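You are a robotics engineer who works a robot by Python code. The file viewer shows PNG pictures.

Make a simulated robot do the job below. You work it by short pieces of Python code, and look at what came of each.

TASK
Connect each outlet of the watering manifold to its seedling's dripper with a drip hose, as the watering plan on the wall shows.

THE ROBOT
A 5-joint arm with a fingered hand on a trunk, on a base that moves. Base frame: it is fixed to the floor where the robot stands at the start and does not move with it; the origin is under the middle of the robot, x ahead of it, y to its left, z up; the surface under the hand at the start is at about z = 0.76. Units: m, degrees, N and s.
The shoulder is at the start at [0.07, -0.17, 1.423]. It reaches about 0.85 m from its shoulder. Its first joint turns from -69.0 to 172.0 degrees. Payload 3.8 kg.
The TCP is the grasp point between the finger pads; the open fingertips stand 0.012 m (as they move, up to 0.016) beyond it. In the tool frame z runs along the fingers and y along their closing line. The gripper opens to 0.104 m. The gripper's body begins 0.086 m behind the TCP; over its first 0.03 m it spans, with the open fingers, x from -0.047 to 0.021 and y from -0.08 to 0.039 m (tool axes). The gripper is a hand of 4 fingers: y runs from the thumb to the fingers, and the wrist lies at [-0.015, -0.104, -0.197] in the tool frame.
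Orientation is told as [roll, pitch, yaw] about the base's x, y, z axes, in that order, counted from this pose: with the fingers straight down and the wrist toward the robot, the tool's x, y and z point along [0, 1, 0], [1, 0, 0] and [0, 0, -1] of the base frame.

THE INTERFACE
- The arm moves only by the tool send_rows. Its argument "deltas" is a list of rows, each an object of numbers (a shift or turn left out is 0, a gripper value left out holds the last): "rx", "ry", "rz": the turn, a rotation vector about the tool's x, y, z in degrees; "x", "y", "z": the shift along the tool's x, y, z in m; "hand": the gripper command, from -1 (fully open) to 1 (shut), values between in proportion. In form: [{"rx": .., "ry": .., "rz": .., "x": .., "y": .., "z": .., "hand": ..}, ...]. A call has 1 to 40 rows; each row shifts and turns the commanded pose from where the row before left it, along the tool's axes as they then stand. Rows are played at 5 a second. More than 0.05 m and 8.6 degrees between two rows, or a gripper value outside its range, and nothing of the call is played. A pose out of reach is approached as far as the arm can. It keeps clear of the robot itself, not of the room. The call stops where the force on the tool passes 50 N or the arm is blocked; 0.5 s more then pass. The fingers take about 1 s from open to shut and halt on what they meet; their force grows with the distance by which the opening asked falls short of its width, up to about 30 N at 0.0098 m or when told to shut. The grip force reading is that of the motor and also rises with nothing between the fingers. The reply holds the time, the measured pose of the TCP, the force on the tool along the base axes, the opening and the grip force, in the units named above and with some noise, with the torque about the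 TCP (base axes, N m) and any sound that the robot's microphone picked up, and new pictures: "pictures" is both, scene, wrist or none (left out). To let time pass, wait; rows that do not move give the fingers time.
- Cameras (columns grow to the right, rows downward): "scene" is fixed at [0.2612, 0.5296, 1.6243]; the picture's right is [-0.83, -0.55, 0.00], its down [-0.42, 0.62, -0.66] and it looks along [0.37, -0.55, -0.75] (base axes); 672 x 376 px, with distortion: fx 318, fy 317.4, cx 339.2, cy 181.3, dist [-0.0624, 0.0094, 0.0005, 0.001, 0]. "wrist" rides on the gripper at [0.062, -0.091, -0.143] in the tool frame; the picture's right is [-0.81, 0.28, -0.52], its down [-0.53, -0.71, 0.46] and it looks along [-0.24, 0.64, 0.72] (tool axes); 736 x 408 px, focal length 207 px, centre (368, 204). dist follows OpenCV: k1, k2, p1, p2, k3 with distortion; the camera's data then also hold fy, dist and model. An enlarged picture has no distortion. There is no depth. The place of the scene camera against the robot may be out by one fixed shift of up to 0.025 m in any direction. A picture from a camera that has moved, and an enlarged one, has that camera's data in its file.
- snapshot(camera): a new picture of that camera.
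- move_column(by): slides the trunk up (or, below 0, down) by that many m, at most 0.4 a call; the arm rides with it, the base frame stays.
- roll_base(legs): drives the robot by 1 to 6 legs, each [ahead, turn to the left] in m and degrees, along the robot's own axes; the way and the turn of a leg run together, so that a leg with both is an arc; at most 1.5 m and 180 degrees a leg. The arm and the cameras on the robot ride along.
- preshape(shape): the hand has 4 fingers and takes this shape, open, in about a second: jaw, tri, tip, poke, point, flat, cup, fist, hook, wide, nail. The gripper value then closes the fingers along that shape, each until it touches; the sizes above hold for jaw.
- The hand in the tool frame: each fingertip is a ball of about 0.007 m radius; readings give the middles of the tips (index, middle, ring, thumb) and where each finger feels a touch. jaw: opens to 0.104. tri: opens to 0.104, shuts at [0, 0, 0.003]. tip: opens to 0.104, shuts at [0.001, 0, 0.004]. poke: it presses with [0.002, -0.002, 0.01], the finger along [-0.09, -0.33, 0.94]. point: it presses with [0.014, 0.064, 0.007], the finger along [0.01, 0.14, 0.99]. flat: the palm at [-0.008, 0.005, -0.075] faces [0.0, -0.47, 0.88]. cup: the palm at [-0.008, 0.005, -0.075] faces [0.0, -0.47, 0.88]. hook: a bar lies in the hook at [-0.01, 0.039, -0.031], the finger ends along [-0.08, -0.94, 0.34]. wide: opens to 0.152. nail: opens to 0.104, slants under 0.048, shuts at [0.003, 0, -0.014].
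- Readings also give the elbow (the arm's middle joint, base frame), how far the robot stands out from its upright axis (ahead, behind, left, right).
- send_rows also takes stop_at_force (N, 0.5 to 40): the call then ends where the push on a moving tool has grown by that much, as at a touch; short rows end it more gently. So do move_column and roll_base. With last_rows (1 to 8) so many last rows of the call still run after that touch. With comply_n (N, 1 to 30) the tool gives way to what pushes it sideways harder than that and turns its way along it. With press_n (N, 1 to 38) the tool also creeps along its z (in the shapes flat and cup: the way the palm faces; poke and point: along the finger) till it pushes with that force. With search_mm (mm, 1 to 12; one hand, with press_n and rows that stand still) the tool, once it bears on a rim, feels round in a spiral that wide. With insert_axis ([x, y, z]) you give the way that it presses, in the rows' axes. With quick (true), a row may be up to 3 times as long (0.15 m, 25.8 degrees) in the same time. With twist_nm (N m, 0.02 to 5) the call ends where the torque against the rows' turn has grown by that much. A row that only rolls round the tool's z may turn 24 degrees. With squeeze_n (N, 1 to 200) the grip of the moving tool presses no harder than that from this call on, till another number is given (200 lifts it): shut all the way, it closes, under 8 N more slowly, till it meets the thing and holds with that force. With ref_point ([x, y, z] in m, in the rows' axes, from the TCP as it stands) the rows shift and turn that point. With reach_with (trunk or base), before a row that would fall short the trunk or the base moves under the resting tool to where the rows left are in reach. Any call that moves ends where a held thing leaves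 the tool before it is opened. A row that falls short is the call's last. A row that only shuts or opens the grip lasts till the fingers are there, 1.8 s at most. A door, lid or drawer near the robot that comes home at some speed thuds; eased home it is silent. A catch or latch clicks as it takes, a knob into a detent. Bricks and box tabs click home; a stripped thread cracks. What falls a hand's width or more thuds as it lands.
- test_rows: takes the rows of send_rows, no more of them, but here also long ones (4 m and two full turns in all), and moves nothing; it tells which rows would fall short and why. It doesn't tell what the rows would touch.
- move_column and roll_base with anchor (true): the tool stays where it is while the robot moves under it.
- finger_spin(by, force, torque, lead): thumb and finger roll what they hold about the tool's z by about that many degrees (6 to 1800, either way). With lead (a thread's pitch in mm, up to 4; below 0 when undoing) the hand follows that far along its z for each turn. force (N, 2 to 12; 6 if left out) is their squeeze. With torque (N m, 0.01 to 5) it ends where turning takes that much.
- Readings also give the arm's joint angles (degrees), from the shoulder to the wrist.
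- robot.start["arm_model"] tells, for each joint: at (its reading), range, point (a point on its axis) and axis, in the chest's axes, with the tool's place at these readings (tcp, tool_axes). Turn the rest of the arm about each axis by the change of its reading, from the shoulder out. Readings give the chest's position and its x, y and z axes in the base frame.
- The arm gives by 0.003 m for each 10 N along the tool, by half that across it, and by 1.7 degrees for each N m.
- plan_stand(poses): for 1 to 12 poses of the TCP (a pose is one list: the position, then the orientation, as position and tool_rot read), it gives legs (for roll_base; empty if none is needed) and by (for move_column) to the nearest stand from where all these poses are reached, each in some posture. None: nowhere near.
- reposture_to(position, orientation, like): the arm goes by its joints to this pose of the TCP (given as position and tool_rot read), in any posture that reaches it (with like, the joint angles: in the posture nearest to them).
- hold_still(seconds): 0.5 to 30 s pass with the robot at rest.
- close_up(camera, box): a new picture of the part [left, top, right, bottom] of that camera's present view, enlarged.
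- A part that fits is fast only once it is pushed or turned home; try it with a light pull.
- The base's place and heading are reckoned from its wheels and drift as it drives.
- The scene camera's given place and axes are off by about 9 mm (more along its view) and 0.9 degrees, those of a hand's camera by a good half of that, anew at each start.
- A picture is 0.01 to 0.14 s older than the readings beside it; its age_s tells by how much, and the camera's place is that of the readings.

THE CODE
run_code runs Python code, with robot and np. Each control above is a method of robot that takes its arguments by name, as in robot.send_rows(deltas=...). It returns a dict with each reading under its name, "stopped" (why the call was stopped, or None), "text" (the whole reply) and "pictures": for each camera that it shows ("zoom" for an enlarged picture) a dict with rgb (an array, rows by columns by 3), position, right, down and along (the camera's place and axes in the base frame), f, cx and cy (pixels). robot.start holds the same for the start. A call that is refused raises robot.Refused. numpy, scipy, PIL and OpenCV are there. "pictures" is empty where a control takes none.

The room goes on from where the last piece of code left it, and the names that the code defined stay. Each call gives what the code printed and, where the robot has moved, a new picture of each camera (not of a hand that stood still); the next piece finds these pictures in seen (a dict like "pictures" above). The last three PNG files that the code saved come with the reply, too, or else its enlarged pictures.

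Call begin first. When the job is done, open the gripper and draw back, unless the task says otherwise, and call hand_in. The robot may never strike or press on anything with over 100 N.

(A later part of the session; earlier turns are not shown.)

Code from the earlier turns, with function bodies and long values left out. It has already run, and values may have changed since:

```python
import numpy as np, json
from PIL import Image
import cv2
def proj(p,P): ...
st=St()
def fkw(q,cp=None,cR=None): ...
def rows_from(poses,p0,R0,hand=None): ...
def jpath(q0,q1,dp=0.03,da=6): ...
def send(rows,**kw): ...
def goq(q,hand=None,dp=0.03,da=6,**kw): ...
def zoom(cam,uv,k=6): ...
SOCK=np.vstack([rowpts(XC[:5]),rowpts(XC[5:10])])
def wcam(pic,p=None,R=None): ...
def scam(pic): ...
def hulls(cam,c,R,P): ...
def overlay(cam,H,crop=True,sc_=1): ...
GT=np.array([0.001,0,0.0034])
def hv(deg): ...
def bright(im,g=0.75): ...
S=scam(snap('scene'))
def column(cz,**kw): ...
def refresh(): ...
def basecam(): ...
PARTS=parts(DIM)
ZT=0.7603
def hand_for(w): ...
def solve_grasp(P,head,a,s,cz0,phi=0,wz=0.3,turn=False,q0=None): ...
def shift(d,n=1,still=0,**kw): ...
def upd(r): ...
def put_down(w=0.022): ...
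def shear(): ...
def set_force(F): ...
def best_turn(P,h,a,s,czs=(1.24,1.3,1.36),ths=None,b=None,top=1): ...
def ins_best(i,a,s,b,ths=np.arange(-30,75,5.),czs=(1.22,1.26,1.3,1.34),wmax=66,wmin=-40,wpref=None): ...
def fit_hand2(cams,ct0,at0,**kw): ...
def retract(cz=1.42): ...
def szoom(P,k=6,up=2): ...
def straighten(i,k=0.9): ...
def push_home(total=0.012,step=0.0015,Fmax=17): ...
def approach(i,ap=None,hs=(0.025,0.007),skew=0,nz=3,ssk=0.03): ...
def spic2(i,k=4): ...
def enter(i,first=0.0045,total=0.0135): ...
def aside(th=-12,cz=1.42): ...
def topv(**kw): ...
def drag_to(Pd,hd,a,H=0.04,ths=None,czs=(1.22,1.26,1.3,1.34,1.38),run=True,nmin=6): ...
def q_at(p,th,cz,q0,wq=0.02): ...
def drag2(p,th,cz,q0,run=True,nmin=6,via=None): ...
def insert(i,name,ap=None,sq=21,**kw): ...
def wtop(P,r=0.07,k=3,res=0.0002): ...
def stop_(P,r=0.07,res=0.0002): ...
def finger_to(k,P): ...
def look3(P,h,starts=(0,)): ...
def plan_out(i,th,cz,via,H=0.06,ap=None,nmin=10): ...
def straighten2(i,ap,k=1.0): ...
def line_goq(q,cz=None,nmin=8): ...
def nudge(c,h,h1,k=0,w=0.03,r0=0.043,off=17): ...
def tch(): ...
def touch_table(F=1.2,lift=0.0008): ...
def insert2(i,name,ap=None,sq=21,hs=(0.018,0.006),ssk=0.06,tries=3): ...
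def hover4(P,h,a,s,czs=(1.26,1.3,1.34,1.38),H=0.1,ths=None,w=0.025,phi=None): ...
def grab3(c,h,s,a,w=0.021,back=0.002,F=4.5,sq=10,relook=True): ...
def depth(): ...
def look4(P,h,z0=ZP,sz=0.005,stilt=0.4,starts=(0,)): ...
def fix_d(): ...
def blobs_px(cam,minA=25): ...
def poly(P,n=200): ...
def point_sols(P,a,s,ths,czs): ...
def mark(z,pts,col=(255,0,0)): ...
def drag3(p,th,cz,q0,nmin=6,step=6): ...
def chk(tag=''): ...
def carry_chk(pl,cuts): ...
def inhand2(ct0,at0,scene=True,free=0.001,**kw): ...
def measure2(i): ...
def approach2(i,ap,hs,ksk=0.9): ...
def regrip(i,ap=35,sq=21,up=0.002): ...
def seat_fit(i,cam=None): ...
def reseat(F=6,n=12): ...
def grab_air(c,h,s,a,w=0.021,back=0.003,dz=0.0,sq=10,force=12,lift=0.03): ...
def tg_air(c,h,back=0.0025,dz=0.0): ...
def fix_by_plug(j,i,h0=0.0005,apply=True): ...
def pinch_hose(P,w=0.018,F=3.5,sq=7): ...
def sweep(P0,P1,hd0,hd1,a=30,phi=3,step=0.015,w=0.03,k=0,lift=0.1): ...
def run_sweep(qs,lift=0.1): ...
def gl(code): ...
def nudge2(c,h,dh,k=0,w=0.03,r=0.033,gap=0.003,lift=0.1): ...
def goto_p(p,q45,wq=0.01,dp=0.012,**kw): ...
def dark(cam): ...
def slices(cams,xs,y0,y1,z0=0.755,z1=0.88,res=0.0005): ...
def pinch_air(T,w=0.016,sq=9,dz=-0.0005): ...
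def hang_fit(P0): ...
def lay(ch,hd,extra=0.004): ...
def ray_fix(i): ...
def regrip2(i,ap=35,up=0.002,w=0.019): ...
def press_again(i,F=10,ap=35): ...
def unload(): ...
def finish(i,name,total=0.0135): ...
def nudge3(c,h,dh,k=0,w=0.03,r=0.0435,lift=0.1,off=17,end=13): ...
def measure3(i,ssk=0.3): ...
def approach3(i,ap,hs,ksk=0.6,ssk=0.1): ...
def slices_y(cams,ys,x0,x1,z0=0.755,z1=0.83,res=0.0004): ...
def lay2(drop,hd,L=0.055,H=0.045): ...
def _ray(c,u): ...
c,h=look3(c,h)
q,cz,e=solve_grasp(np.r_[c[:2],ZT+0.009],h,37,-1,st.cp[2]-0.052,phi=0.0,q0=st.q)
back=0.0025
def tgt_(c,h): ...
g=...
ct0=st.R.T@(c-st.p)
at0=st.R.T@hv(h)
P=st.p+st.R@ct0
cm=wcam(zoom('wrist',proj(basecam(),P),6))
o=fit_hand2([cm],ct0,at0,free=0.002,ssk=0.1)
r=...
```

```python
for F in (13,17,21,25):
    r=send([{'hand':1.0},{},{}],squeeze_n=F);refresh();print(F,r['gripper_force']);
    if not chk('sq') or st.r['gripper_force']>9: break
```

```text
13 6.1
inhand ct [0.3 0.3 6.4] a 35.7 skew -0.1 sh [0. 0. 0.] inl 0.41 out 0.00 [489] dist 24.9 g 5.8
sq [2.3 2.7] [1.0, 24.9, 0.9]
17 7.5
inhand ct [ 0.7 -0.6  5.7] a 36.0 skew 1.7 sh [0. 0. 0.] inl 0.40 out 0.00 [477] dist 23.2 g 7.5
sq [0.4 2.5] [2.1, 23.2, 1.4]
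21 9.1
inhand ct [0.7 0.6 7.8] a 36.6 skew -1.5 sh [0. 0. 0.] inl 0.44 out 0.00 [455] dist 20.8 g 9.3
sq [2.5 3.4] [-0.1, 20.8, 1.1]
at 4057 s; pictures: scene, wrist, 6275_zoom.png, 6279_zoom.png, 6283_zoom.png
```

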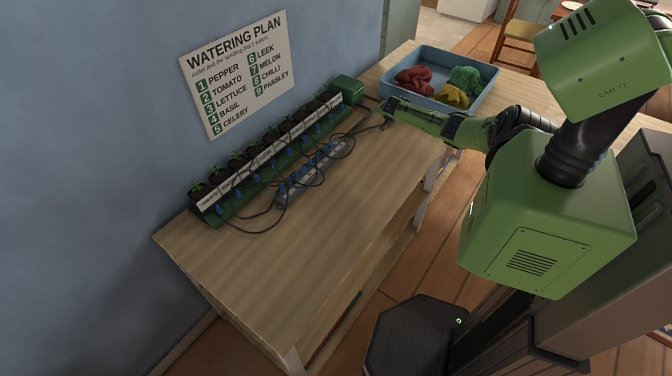

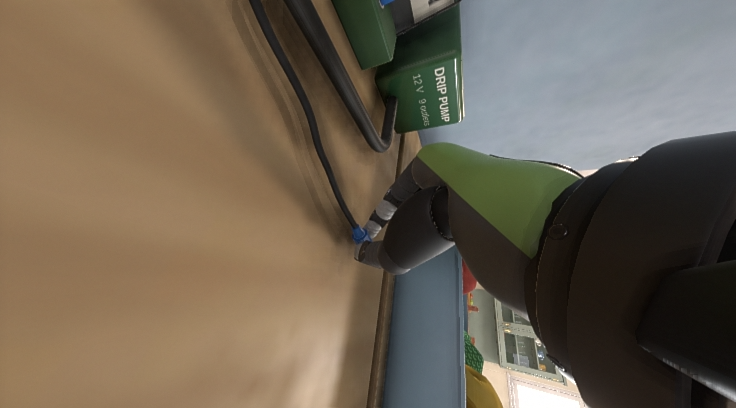

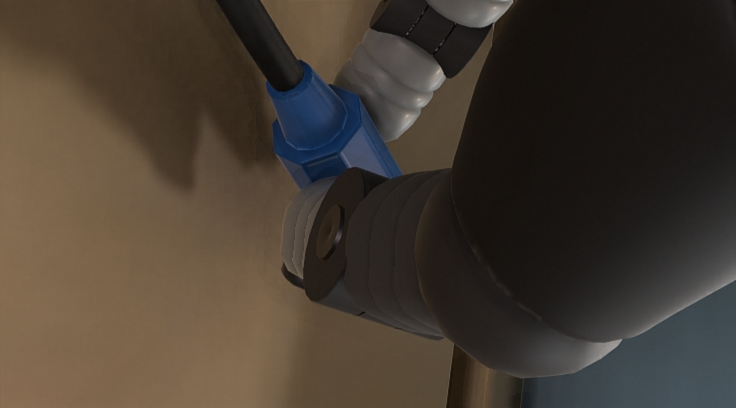

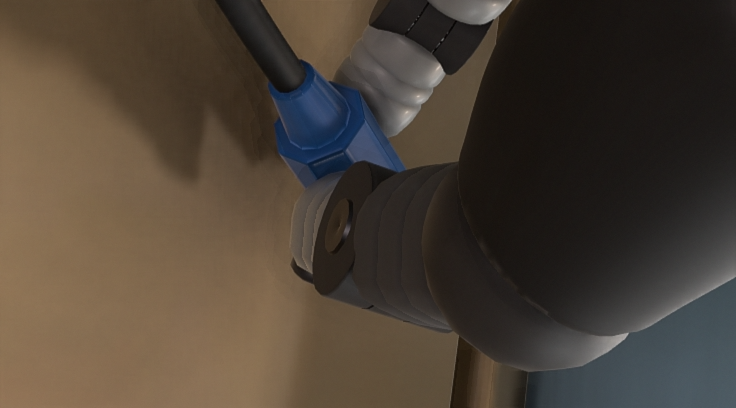

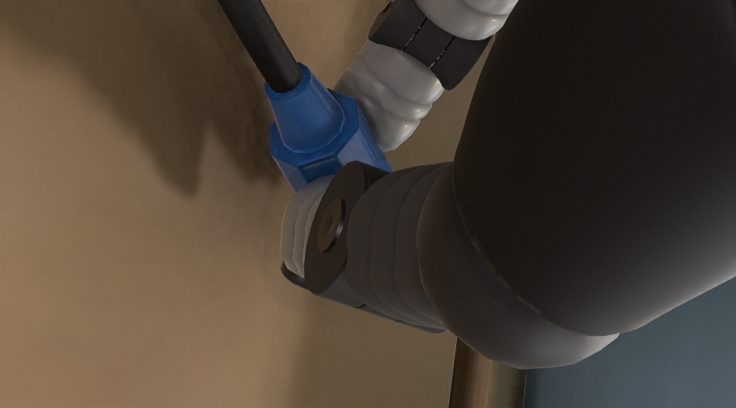

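```python
put_down();column(st.cp[2]+0.06);refresh()
Pq=np.array([0.79,-0.39,0.77])
wz=wcam(zoom('wrist',proj(basecam(),Pq),2.0));sz=scam(zoom('scene',proj(S,Pq),6))
Image.fromarray(bright(wz['rgb'])).save('a.png');Image.fromarray(bright(sz['rgb'])).save('b.png')
```

```text
put h 9.4
at 4063 s; pictures: scene, wrist, a.png, b.png
```

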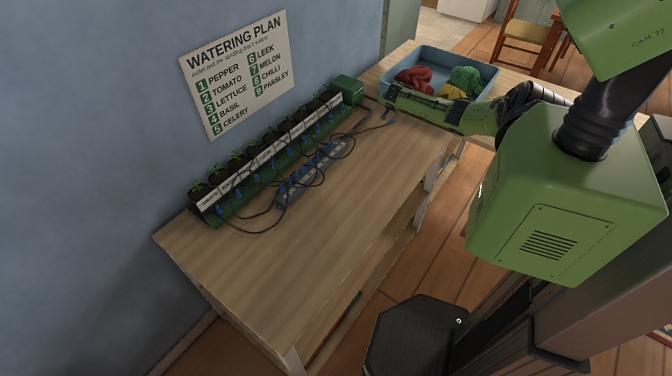

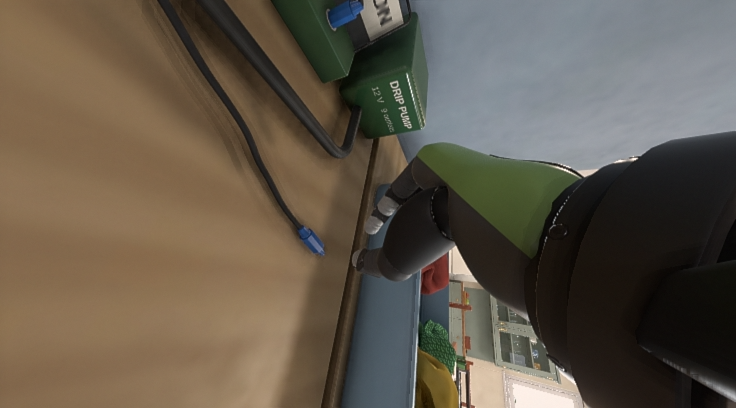

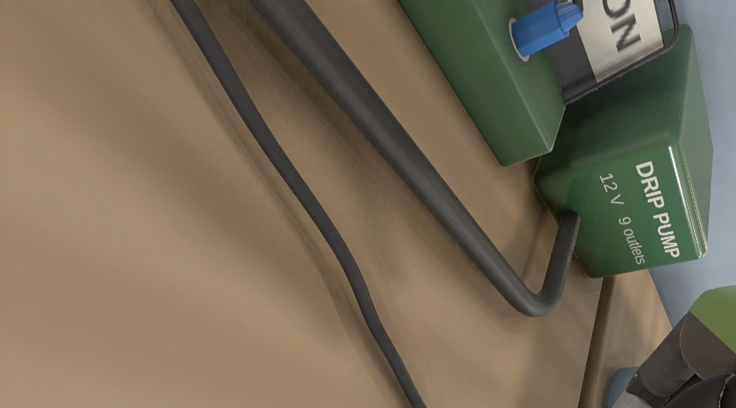

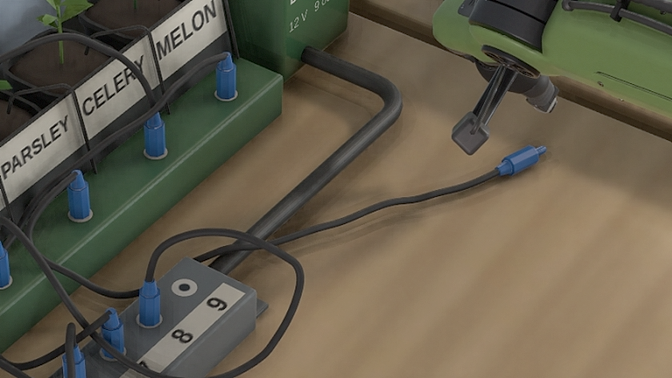

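```python
def pipe_pts(z,u0,u1,half,n=12):
    g=cv2.cvtColor(z['rgb'],cv2.COLOR_RGB2HSV)[...,1].astype(np.float32);u0=np.array(u0,float);u1=np.array(u1,float);d=(u1-u0)/np.linalg.norm(u1-u0);nn=np.array([-d[1],d[0]]);out=[]
    for t in np.linspace(0,1,n):
        s=np.arange(-half,half,0.25);P=u0+(u1-u0)*t+s[:,None]*nn
        v=cv2.remap(g,P[:,0].astype(np.float32)[None],P[:,1].astype(np.float32)[None],cv2.INTER_LINEAR)[0]
        m=np.where(v<(np.percentile(v,20)+np.percentile(v,90))/2)[0];out.append((P[m[0]]+0.5,P[m[-1]]+0.5))
    return np.array(out)
pw=pipe_pts(wz,(300,28),(500,272),32);ps_=pipe_pts(sz,(275,219),(370,129),18)
def plane_of(z,U):
    D=np.array([_ray(z,u)[1] for u in U]);return np.linalg.svd(D)[2][-1]
n1=plane_of(wz,pw.mean(1));n2=plane_of(sz,ps_.mean(1));dirp=np.cross(n1,n2);dirp*=-np.sign(dirp[1])/np.linalg.norm(dirp)
for y in (-0.33,-0.38,-0.42,-0.46):
    P=np.linalg.solve(np.array([n1,n2,[0,1,0]]),[n1@np.array(wz['position']),n2@np.array(sz['position']),y]);print(P.round(4),(P[2]-ZT)*1e3)
print(dirp,np.degrees(np.arctan2(dirp[1],dirp[0])))
na=plane_of(wz,pw[:,0]);print('radius',abs(na@(P-np.array(wz['position']))))
for y in (-0.40,-0.43): 
    for a in (35,38): print(best_turn(np.array([0.79,y]),-92,a,-1,czs=(1.2,1.23,1.26,1.29),ths=np.arange(-20,30,3.),top=2))
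```

```text
[ 0.8028 -0.33    0.7789] 18.57140681282221
[ 0.8015 -0.38    0.7782] 17.87215615644644
[ 0.8004 -0.42    0.7776] 17.312755631345933
[ 0.7993 -0.46    0.7771] 16.753355106245426
[-0.0267 -0.9995 -0.014 ] -91.5294780334555
radius 0.005975010408718437
[(0.72, np.float64(7.0), 1.2, -92, array([ 34.,  33.,  49., -45., -13.])), (0.82, np.float64(10.0), 1.23, -92, array([ 32.,  35.,  43., -39.,  -9.]))]
[(0.8, np.float64(13.0), 1.2, -92, array([ 26.,  40.,  54., -46.,  -5.])), (0.94, np.float64(16.0), 1.23, -92, array([ 23.,  41.,  48., -40.,  -1.]))]
[(1.01, np.float64(4.0), 1.2, -92, array([ 42.,  31.,  37., -38., -19.])), (1.36, np.float64(7.0), 1.2, -94, array([ 38.,  34.,  39., -40., -14.]))]
[(0.92, np.float64(10.0), 1.2, -92, array([ 33.,  38.,  44., -40., -11.])), (1.13, np.float64(13.0), 1.23, -92, array([ 32.,  39.,  37., -34.,  -8.]))]
at 4063 s; pictures: none, as the robot has not moved
```

```python
c,h=look3(c,h)
q,cz,e=solve_grasp(np.r_[c[:2],ZT+0.009],h,37,-1,st.cp[2]-0.061,phi=0.0,q0=st.q);print(q.round(),cz,{k:round(float(v),1) for k,v in e.items()});goq(q);refresh()
aa=e['a']
send([{'hand':hand_for(0.0195)},{},{}])
g=st.p+st.R@GT;shift(np.r_[(tgt_(c,h)-g)[:2],0]);column(st.cp[2]-(g[2]-ZT-0.022));r=column(st.cp[2]-0.02,stop_at_force=1.5)
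for k in range(8):
    refresh()
    if st.F[2]>3.0: break
    upd(robot.move_column(by=-0.0007))
print(st.F.round(1),tch())
st.ct=st.R.T@(c-st.p);st.at=st.R.T@hv(h)
r=send([{'hand':1.0},{},{}],squeeze_n=8);refresh();print('closed',r['gripper_force'],shear(),st.F.round(1));chk('closed')
upd(robot.move_column(by=0.008));refresh();chk('up')
```

```text
plug [ 0.6977 -0.4985  0.7667] head -110.3 pitch 0.4 inl 0.50
[ 17.  48.  50. -48.  14.] 1.2205682691872857 {'pos': 0.0, 'phi': -0.0, 'skew': 0.2, 'a': 37.6, 'turn': -0.0}
[-0.2 -0.2  4.2] [True, False, False, True]
closed 8.2 [1.6, 24.6, 0.7] [ 1.7 -0.5  3.9]
inhand ct [0.7 0.8 5.7] a 36.9 skew -0.2 sh [0. 0. 0.] inl 0.39 out 0.00 [514] dist 24.6 g 8.0
closed [1.6 1.6] [1.6, 24.6, 0.7]
inhand ct [1.  0.3 6.1] a 36.3 skew -0.6 sh [0. 0. 0.] inl 0.42 out 0.00 [508] dist 25.5 g 3.8
up [1.9 1.7] [0.6, 25.5, 0.5]
at 4078 s; pictures: scene, wrist, 6294_zoom.png, 6313_zoom.png, 6317_zoom.png
```

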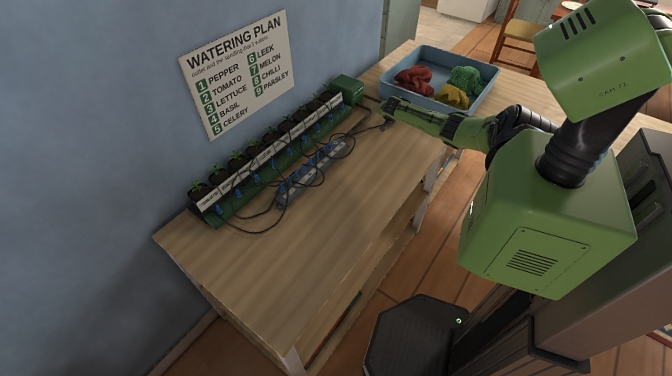

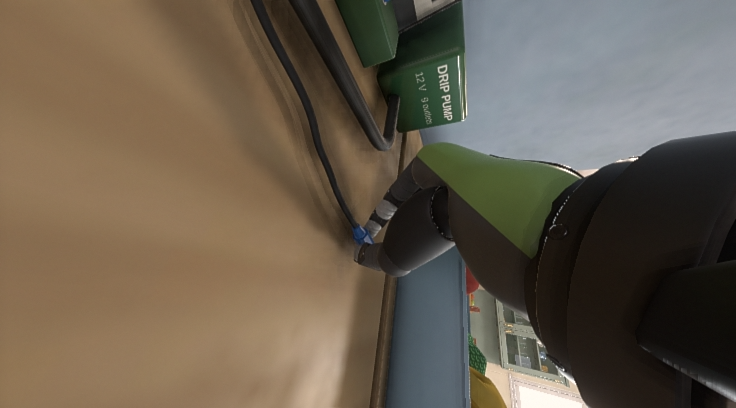

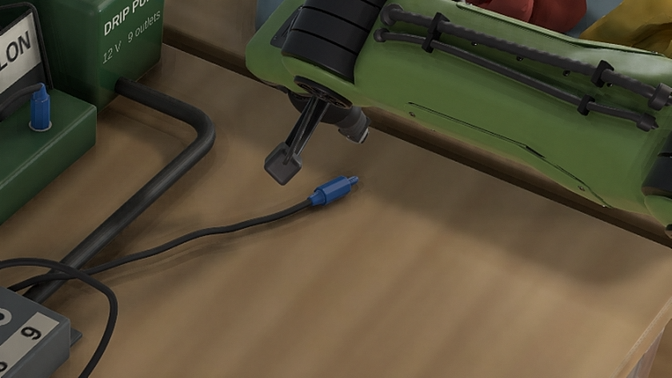

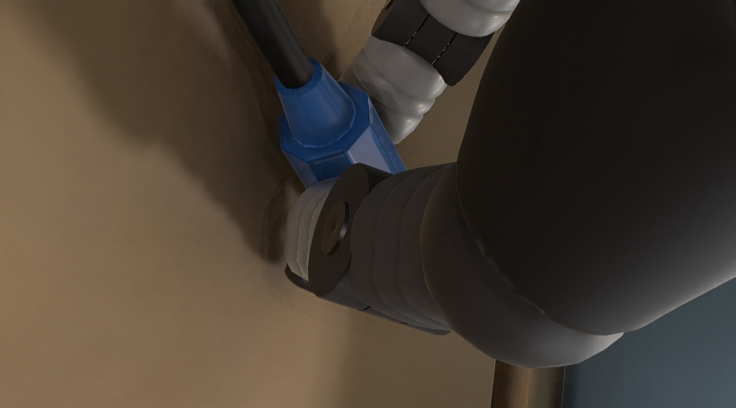

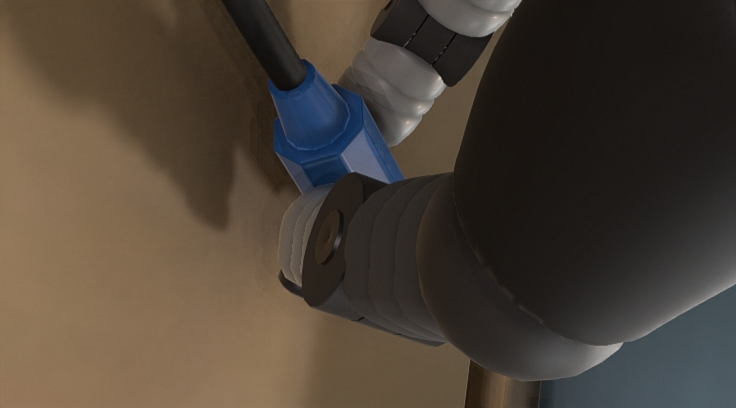

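```python
r=send([{'hand':1.0},{},{}],squeeze_n=12);refresh();chk('sq')
Pp_=np.array([0.8004,-0.42,0.7776+0.006+0.0062])
q,cz,e=solve_grasp(Pp_,-91.5,36.5,-1,1.24,phi=0.0,q0=np.array([28,38,48,-42,-5.]));print(q.round(),cz,{k:round(float(v),1) for k,v in e.items()},st.cp[2])
czh=cz+0.018
ps=jpath(st.q,q,0.012,4)
zs=[fkw(st.q+(q-st.q)*t,np.r_[st.cp[:2],max(czh,st.cp[2]+0.035)],st.cR)[0].round(3) for t in np.linspace(0,1,6)];print(np.array(zs),czh)
```

```text
inhand ct [0.9 0.9 6.8] a 36.5 skew -0.3 sh [0. 0. 0.] inl 0.41 out 0.00 [493] dist 24.4 g 4.9
sq [2.2 2.7] [1.5, 24.4, 0.9]
[ 34.  39.  36. -35.  -9.] 1.2414780736638553 {'pos': 0.0, 'phi': -0.0, 'skew': 0.5, 'a': 37.4, 'turn': -0.0} 1.2288
[[ 0.699 -0.494  0.812]
 [ 0.718 -0.481  0.81 ]
 [ 0.738 -0.467  0.809]
 [ 0.758 -0.452  0.809]
 [ 0.779 -0.436  0.812]
 [ 0.8   -0.419  0.815]] 1.2594780736638553
at 4079 s; pictures: scene, wrist, 6322_zoom.png
```

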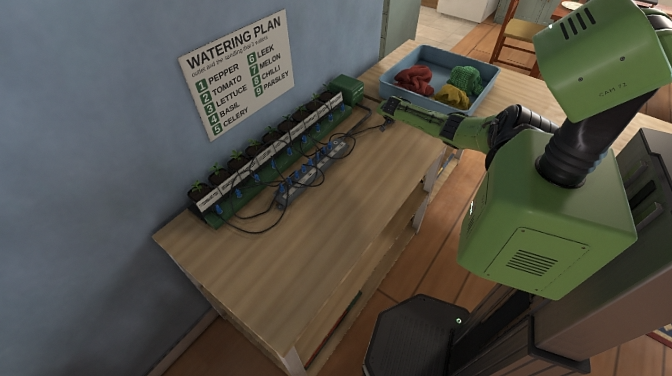

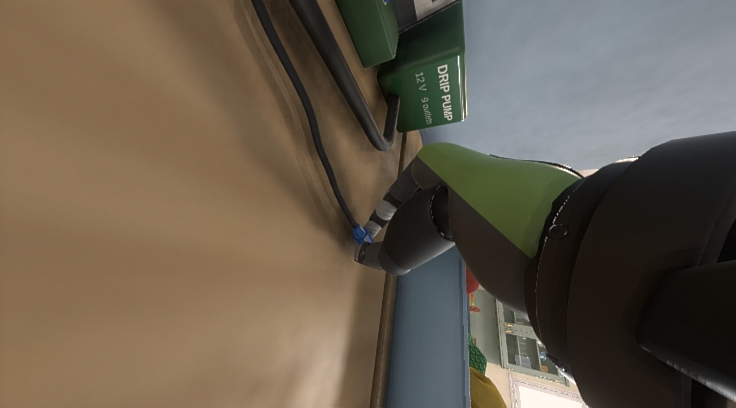

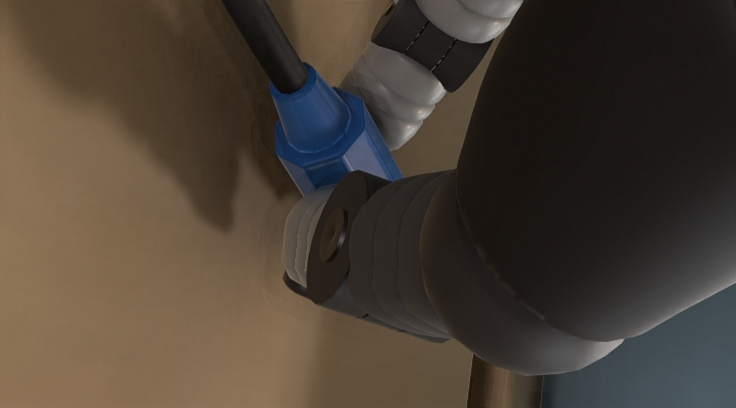

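```python
column(st.cp[2]+0.033);refresh();chk('lift')
ps=jpath(st.q,q,0.010,3);send(rows_from(ps[1:],*ps[0]));refresh();chk('over')
Pc=st.p+st.R@st.ct;print(Pc.round(4),(st.R@st.at).round(3),st.F.round(1))
wz=wcam(zoom('wrist',proj(basecam(),Pc-[0,0,0.01]),3.0));sz=scam(zoom('scene',proj(S,Pc),6))
def pipe_ov(z):
    im=bright(z['rgb']).copy()
    for y in np.arange(-0.47,-0.33,0.01):
        P=np.array([0.8004+(y+0.42)*0.0267,y,0.7776+(y+0.42)*0.014]);cv2.circle(im,tuple(np.round(proj(z,P)).astype(int).tolist()),2,(255,0,0),-1)
    cv2.circle(im,tuple(np.round(proj(z,Pc)).astype(int).tolist()),2,(255,255,0),-1)
    return im
Image.fromarray(pipe_ov(wz)).save('a.png');Image.fromarray(pipe_ov(sz)).save('b.png')
```

```text
inhand ct [0.9 0.9 6.9] a 36.0 skew -0.3 sh [0. 0. 0.] inl 0.42 out 0.00 [495] dist 24.4 g 5.5
lift [2.2 2.7] [1.5, 24.4, 0.9]
inhand ct [0.8 0.9 7. ] a 34.1 skew -0.8 sh [0. 0. 0.] inl 0.47 out 0.00 [442] dist 24.4 g 5.7
over [2.3 2.9] [1.5, 24.4, 0.9]
[ 0.8013 -0.4242  0.8067] [-0.052 -0.997  0.053] [ 0.1 -0.  -0.6]
at 4086 s; pictures: scene, wrist, a.png, b.png
```

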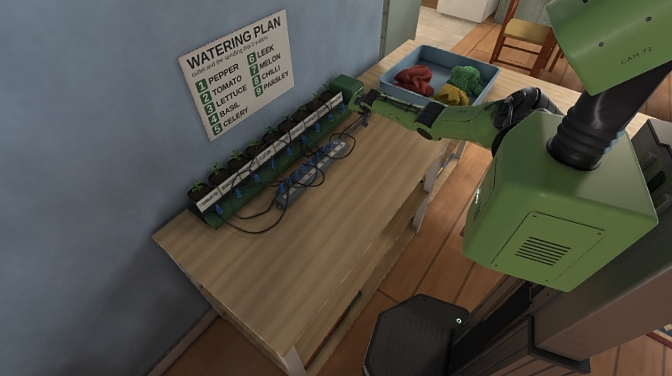

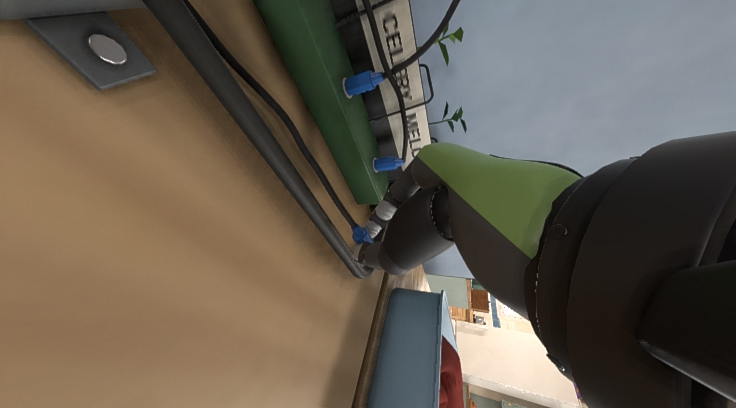

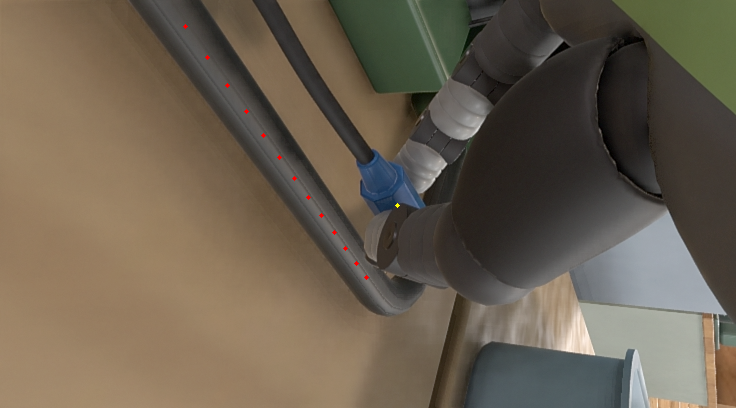

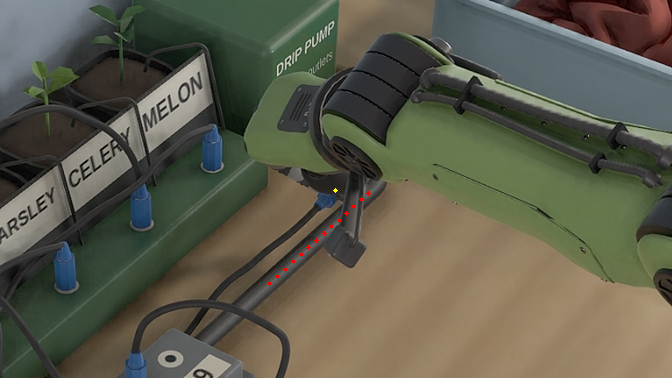

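```python
pw=pipe_pts(wz,(185,30),(330,235),45)
na=plane_of(wz,pw[:,0]);nb=plane_of(wz,pw[:,1]);o=np.array(wz['position'])
Pm=np.array([0.8004,-0.42,0.7776]);mid=_ray(wz,pw[6].mean(0))[1]
na*=np.sign(na@mid);nb*=np.sign(nb@mid)
for y in (-0.36,-0.40,-0.424):
    P=np.linalg.solve(np.array([na,nb,[0,1,0]]),[na@o+0.006,nb@o+0.006,y]);print('by radius',P.round(4))
n1=plane_of(wz,pw.mean(1))
for y in (-0.36,-0.40,-0.424):
    P=np.linalg.solve(np.array([n1,n2,[0,1,0]]),[n1@o,n2@np.array(S['position']),y]);print('by planes',P.round(4))
print(n1.round(2),n2.round(2))
p0=st.p.copy();im=measure3(8,ssk=0.1);Image.fromarray(im).save('m.png');print(st.p+st.R@st.ct)
```

```text
by radius [ 0.797  -0.36    0.7844]
by radius [ 0.7966 -0.4     0.7828]
by radius [ 0.7964 -0.424   0.7819]
by planes [ 0.8022 -0.36    0.7782]
by planes [ 0.8019 -0.4     0.7765]
by planes [ 0.8017 -0.424   0.7755]
[-0.77  0.03 -0.64] [-0.83  0.03 -0.56]
ct [0.9 0.9 7. ] at [-0.82 -0.01  0.57] sh [-0.1 -1.5  0. ] inl 0.48 [2.2 2.9] [1.5, 24.4, 0.9] g 5.4
  tip-sock [  -3.8 -229.6   11.5] tilt [ -2.4 -86.5] [ 0.3 -0.4  0.2]
[ 0.8012 -0.4257  0.8067]
at 4087 s; pictures: scene, wrist, m.png
```

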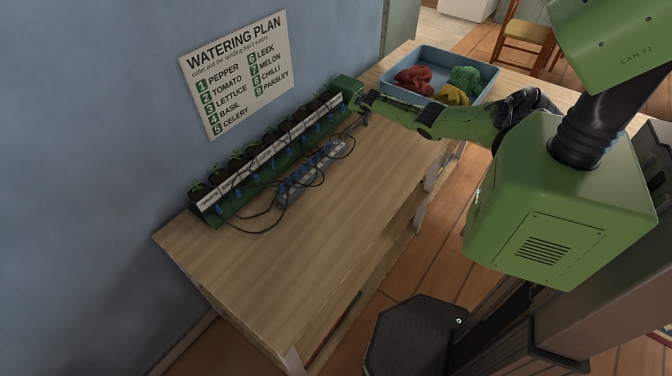

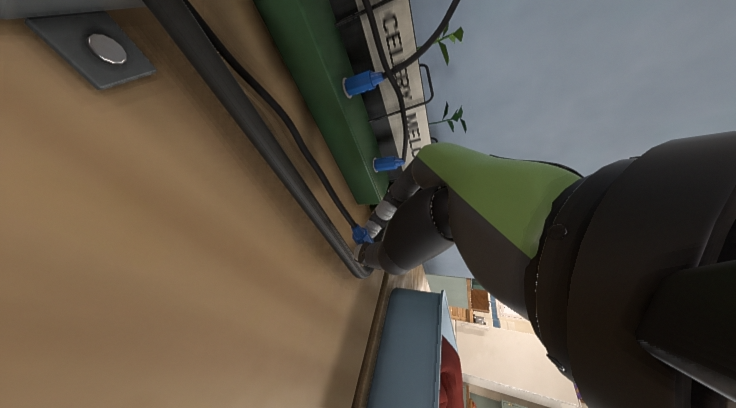

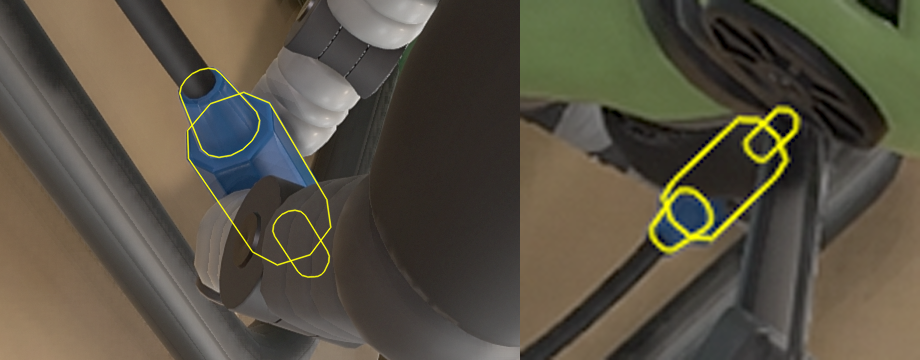

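```python
print(np.polyfit(np.array([s[1] for s in SOCK[:9]]),np.array([s[0] for s in SOCK[:9]]),1))
refresh();shift([-0.0028,0,0]);refresh();chk()
r=column(st.cp[2]-0.005)
for k in range(14):
    upd(robot.move_column(by=-0.0012));refresh();Pc=st.p+st.R@st.ct;print(Pc.round(4),st.F.round(1),tch(),shear())
    if np.linalg.norm(st.F)>1.5: break
chk()
```

```text
[0.0417 0.8131]
inhand ct [0.8 0.9 7.1] a 33.8 skew -1.0 sh [0. 0. 0.] inl 0.46 out 0.00 [449] dist 24.4 g 5.5
 [2.3 3. ] [1.5, 24.4, 0.9]
[ 0.7993 -0.4242  0.8001] [-0.1  0.  -0.2] [True, False, False, True] [1.5, 24.4, 0.9]
[ 0.7999 -0.4238  0.7994] [-0.2  0.   0.4] [True, False, False, True] [1.5, 24.4, 0.9]
[ 0.7993 -0.4252  0.7968] [ 0.1 -0.5 -0.1] [True, False, False, True] [1.5, 24.4, 0.9]
[ 0.7998 -0.4237  0.7966] [ 0.4  0.2 -0.1] [True, False, False, True] [1.5, 24.4, 0.9]
[ 0.7992 -0.4244  0.7951] [ 0.  -0.7 -0.4] [True, False, False, True] [1.5, 24.4, 0.9]
[ 0.8004 -0.4243  0.7944] [-0.  -0.4 -0.2] [True, False, False, True] [1.5, 24.4, 0.9]
[ 0.7984 -0.4237  0.7923] [ 0.1 -0.2  0.1] [True, False, False, True] [1.5, 24.4, 0.9]
[ 0.7997 -0.4239  0.7924] [-0.1 -0.   0.3] [True, False, False, True] [1.5, 24.4, 0.9]
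[ 0.8008 -0.4228  0.7899] [ 0.2 -0.1  0.2] [True, False, False, True] [1.5, 24.4, 0.9]
[ 0.7998 -0.4246  0.7888] [-0.4 -0.5  0.7] [True, False, False, True] [1.5, 24.4, 0.9]
[ 0.7998 -0.4247  0.7893] [0.1 0.1 2.1] [True, False, False, True] [1.5, 24.4, 0.9]
inhand ct [1.6 0.1 5.8] a 37.9 skew -0.7 sh [0. 0. 0.] inl 0.35 out 0.00 [468] dist 22.8 g 11.9
 [0.5 2.2] [0.8, 22.8, 1.8]
at 4102 s; pictures: scene, wrist, 6343_zoom.png, 6368_zoom.png
```

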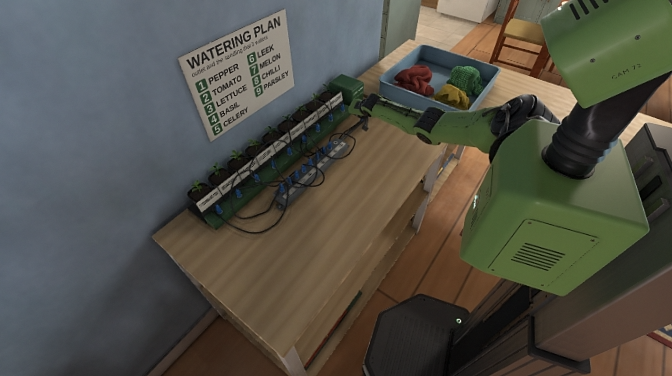

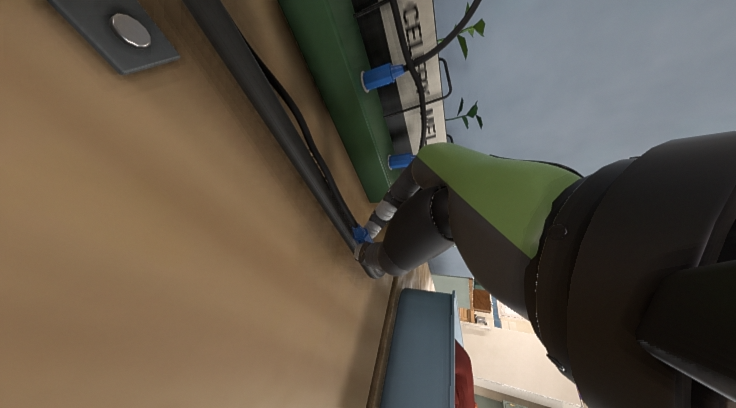

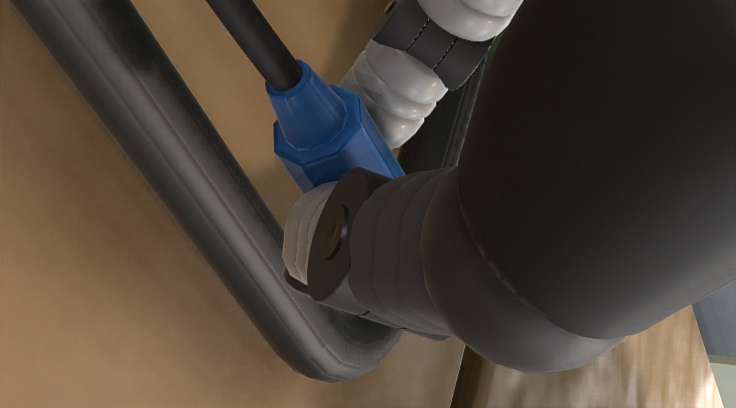

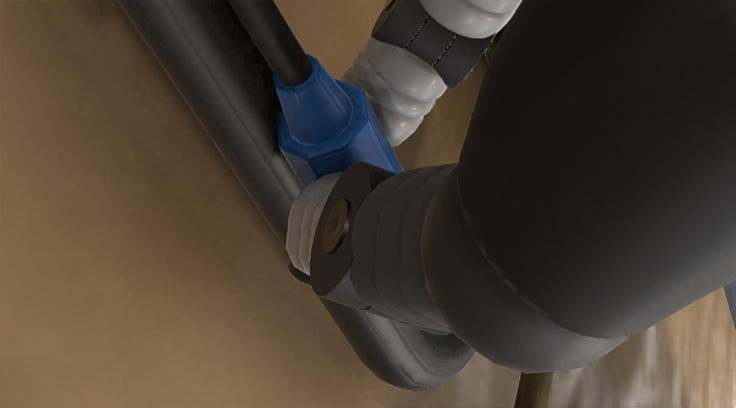

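```python
r=send([{'hand':1.0},{},{}],squeeze_n=3);refresh();print(r['gripper_force'],st.F.round(1));chk()
for k in range(6):
    upd(robot.move_column(by=-0.0009));refresh();print(st.F.round(1),tch());chk()
    if np.linalg.norm(st.F)>5 or depth()[1]<-0.5: break
```

```text
3.4 [-0.7 -0.3  2.8]
inhand ct [1.6 0.1 6.3] a 38.1 skew 0.1 sh [0. 0. 0.] inl 0.39 out 0.00 [469] dist 25.4 g 3.4
 [0.7 2.7] [0.7, 25.4, 2.0]
[-0.7 -0.7  2.8] [True, False, False, True]
inhand ct [1.5 0.1 6.2] a 38.1 skew 0.2 sh [0. 0. 0.] inl 0.41 out 0.00 [464] dist 25.4 g 3.2
 [0.7 2.6] [0.7, 25.4, 2.0]
[-1.  -0.6  3.8] [True, False, False, True]
inhand ct [1.1 0.1 6.2] a 37.4 skew -0.5 sh [0. 0. 0.] inl 0.39 out 0.00 [480] dist 25.4 g 2.5
 [1.  2.4] [0.7, 25.4, 2.0]
[-1.4 -0.2  5.4] [True, False, False, True]
inhand ct [0.8 0.1 6. ] a 38.0 skew 0.1 sh [0. 0. 0.] inl 0.38 out 0.00 [467] dist 25.4 g 2.9
 [1.1 2. ] [0.7, 25.4, 2.0]
at 4109 s; pictures: scene, wrist, 6377_zoom.png, 6381_zoom.png, 6385_zoom.png
```

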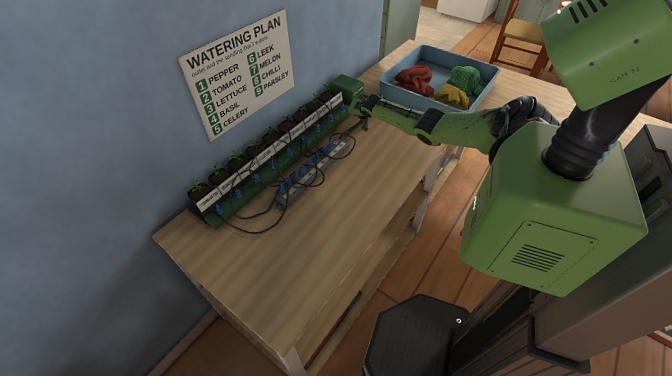

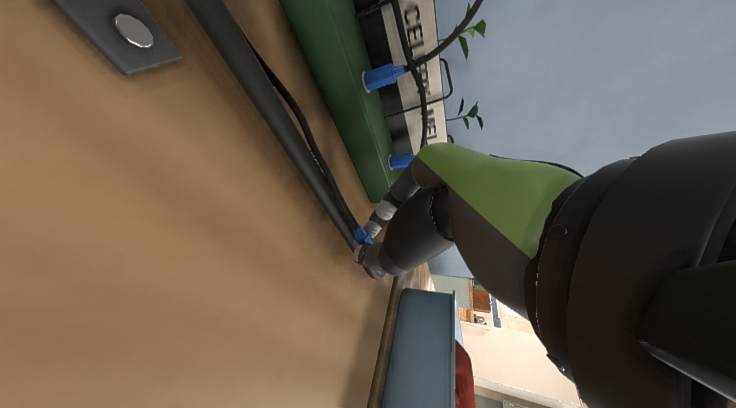

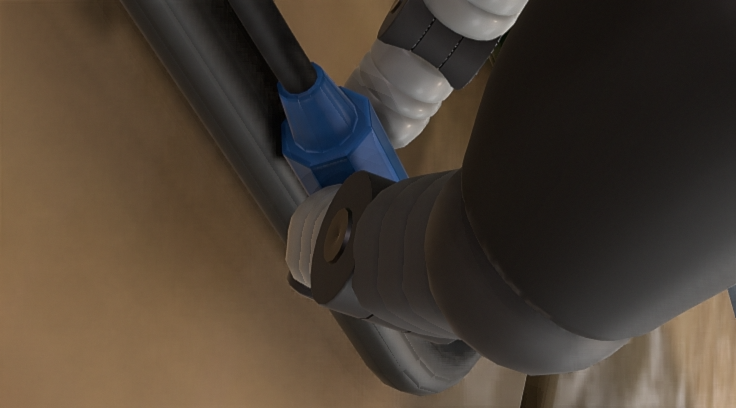

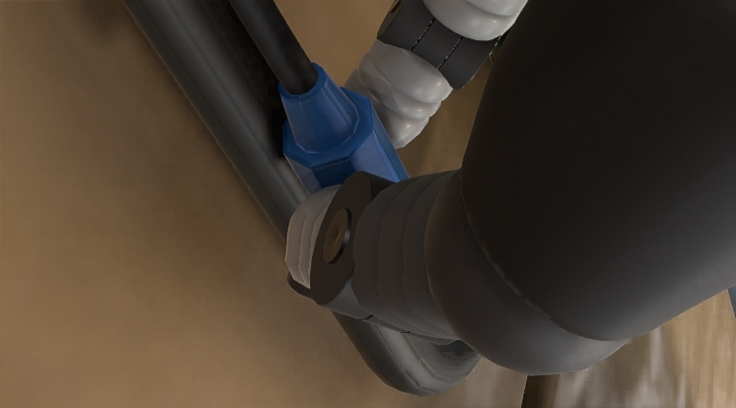

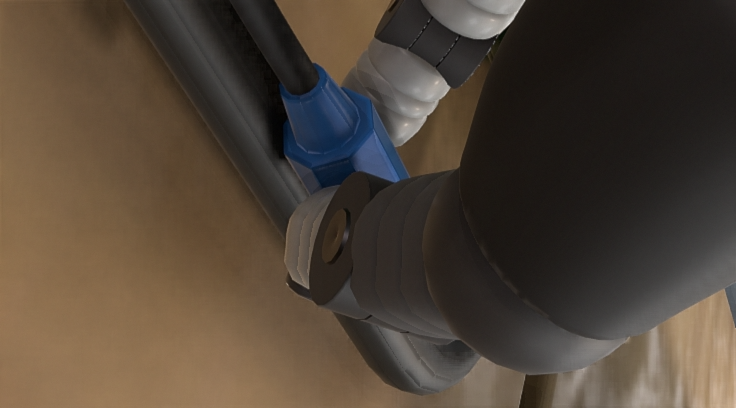

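```python
r=send([{'hand':1.0},{},{},{}],squeeze_n=1);refresh();print(r['gripper_force'],st.F.round(1));chk()
for k in range(3):
    if np.linalg.norm(st.F)>5 or depth()[1]<-0.3: break
    upd(robot.move_column(by=-0.0009));refresh();print(st.F.round(1),tch());chk()
```

```text
1.2 [-2.   0.3  1.8]
inhand ct [-0.4 -0.9  3.5] a 38.8 skew 2.5 sh [0. 0. 0.] inl 0.35 out 0.00 [483] dist 26.3 g 0.9
 [ 0.8 -0.5] [0.5, 26.3, 0.7]
at 4111 s; pictures: scene, wrist, 6390_zoom.png
```

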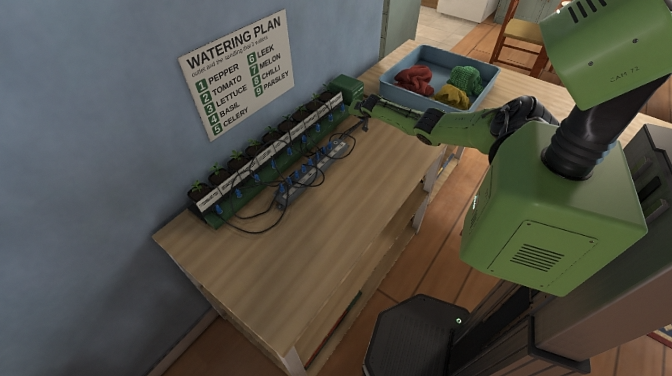

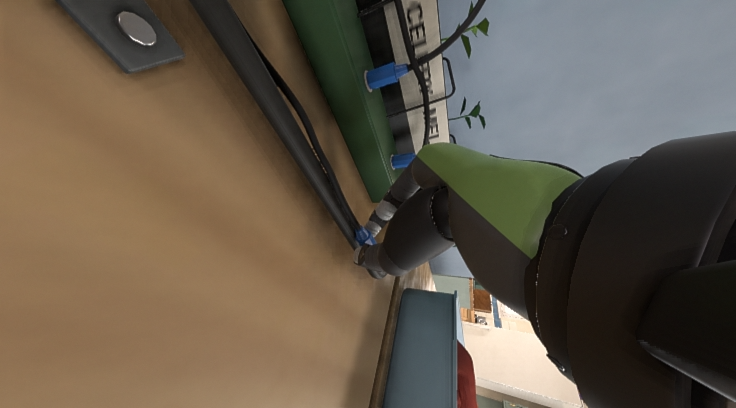

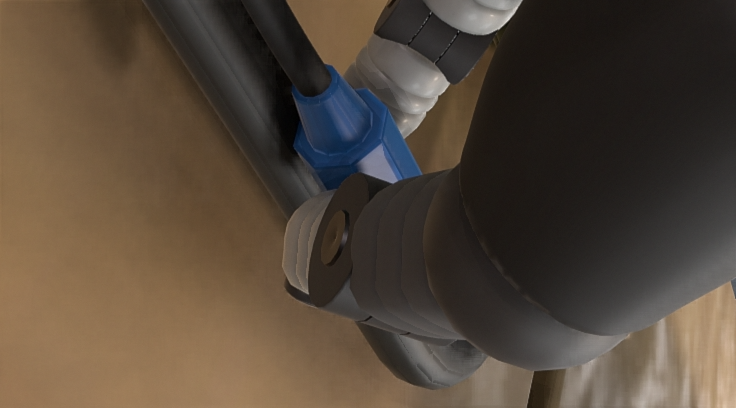

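```python
r=send([{'hand':1.0},{},{},{}],squeeze_n=8);refresh();print(r['gripper_force'],st.F.round(1));chk()
upd(robot.move_column(by=0.008));refresh();chk('up')
set_force(12);refresh();chk('sq')
column(st.cp[2]+0.02);refresh();chk('lift')
for th in (0,10,15,20,25):
    print(th,ins_best(8,36,-1,st.base,ths=[th],wpref=42))
```

```text
4.1 [-0.8 -0.1  1.1]
inhand ct [-0.5  0.5  3.2] a 38.7 skew 0.4 sh [0. 0. 0.] inl 0.39 out 0.00 [473] dist 23.7 g 3.7
 [ 0.6 -1.1] [1.2, 23.7, 0.7]
inhand ct [-0.7  0.3  3. ] a 35.2 skew -2.1 sh [0. 0. 0.] inl 0.45 out 0.00 [510] dist 24.1 g 3.8
up [ 0.9 -1.4] [0.8, 24.1, 0.7]
force 12.0 shear [1.6, 22.3, 1.9]
inhand ct [-1.   0.5  3.1] a 34.8 skew -0.7 sh [0. 0. 0.] inl 0.44 out 0.00 [482] dist 22.3 g 11.6
sq [ 0.4 -1.2] [1.6, 22.3, 1.9]
inhand ct [-1.1  0.5  2.9] a 33.8 skew -0.7 sh [0. 0. 0.] inl 0.46 out 0.00 [436] dist 22.3 g 12.0
lift [ 0.4 -1.4] [1.6, 22.3, 1.9]
0 (0.92, 0, 1.26, 28, array([ 19.,  18.,  69., -28.,  86.]))
10 (0.68, 10, 1.3, 31, array([ 11.,  29.,  64., -18.,  99.]))
15 (0.65, 15, 1.3, 33, array([  5.,  35.,  65., -16., 106.]))
20 (0.72, 20, 1.3, 37, array([ -2.,  41.,  65., -11., 115.]))
25 (1.07, 25, 1.3, 43, array([ -8.,  47.,  62.,  -3., 122.]))
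at 4120 s; pictures: scene, wrist, 6399_zoom.png, 6404_zoom.png, 6408_zoom.png
```

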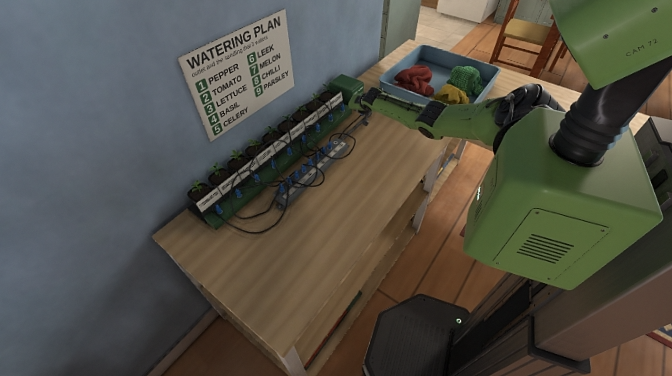

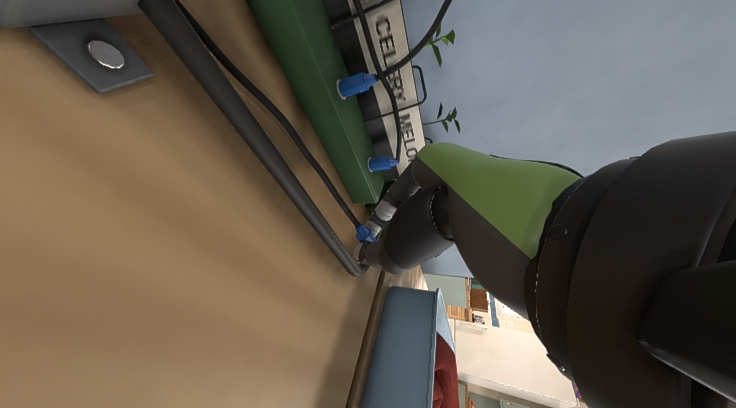

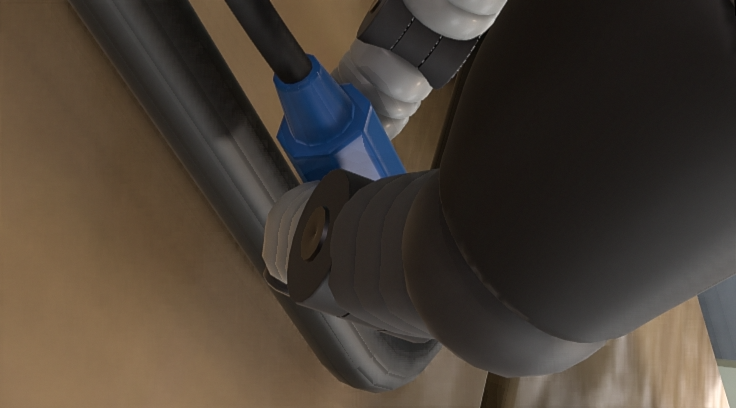

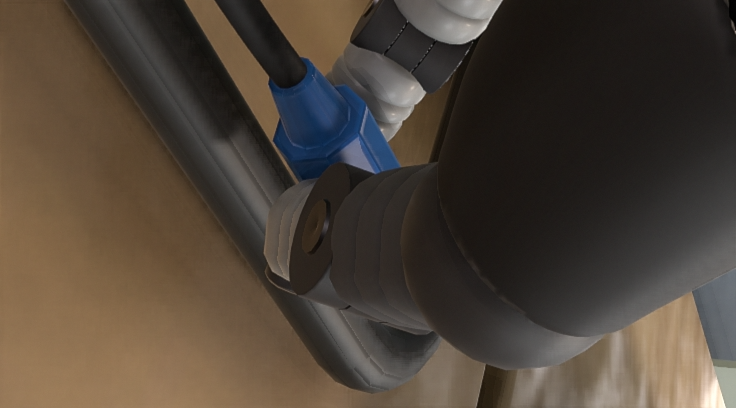

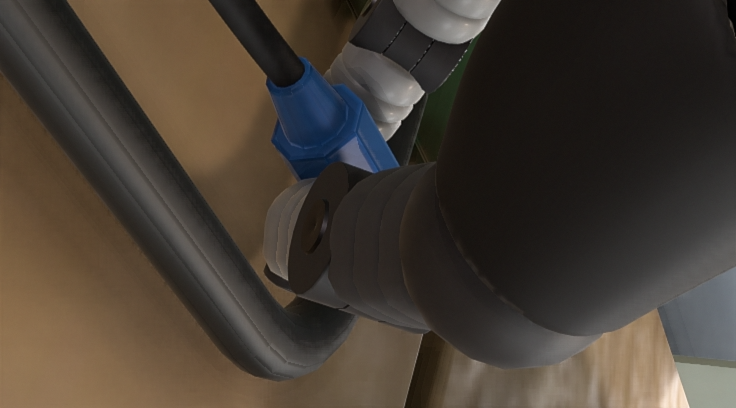

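```python
column(st.cp[2]+0.02);refresh()
pl=plan_out(8,20,1.30,[(0.785,-0.39,0.87),(0.785,-0.31,0.885)],ap=35,H=0.06,nmin=12)
```

```text
[ -1.  41.  64.  -9. 115.] 37
path [[0.8, -0.42, 0.84], [0.79, -0.41, 0.85], [0.79, -0.4, 0.86], [0.79, -0.36, 0.87], [0.79, -0.35, 0.88], [0.79, -0.33, 0.88], [0.79, -0.31, 0.88], [0.79, -0.29, 0.88], [0.8, -0.26, 0.88], [0.8, -0.24, 0.88], [0.8, -0.22, 0.88]] low 0.830 maxx 0.846 
[[33.0, 39.0, 36.0, -35.0, -9.0], [13.0, 45.0, 63.0, -39.0, 31.0], [2.0, 47.0, 71.0, -33.0, 65.0], [-2.0, 46.0, 70.0, -22.0, 92.0], [-1.0, 41.0, 64.0, -9.0, 115.0]]
at 4122 s; pictures: scene, wrist
```

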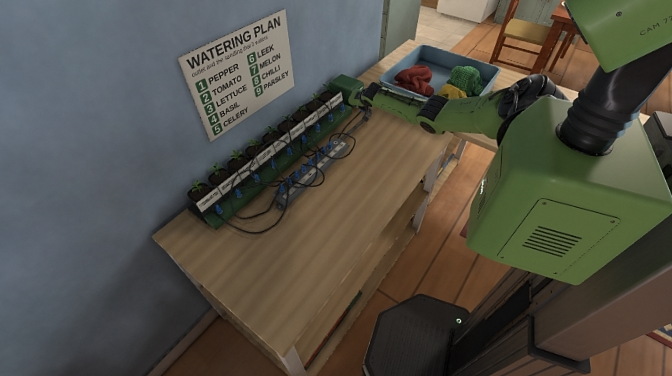

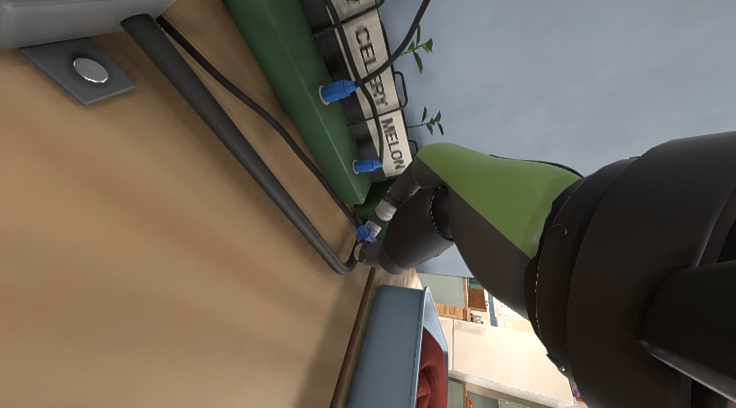

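```python
print(len(pl))
ok=carry_chk(pl[:9],[3,6]);print(ok,chk('k8'),st.F.round(1))
z=zoom('scene',proj(S,SOCK[8]+[0.02,-0.04,0.04]),5)
Image.fromarray(bright(z['rgb'])).resize((1344,752),Image.LANCZOS).save('a.png')
```

```text
13
inhand ct [-0.9  0.8  3.7] a 33.1 skew -3.0 sh [0. 0. 0.] inl 0.34 out 0.00 [478] dist 21.5 g 12.4
k3 [ 1.3 -1.2] [0.2, 21.5, 1.6]
inhand ct [ 8.2  0.5 -3.2] a 32.9 skew -6.0 sh [0. 0. 0.] inl 0.10 out 0.02 [457] dist 22.2 g 12.2
k6 fit doubtful [-0.1, 22.2, 2.3]
inhand ct [-0.8  0.5  3.1] a 29.8 skew -1.6 sh [0. 0. 0.] inl 0.55 out 0.00 [385] dist 22.2 g 12.0
k8 [ 1.2 -1.4] [-0.1, 22.2, 2.3]
True True [-0.  -0.5 -0.6]
at 4143 s; pictures: scene, wrist, a.png
```

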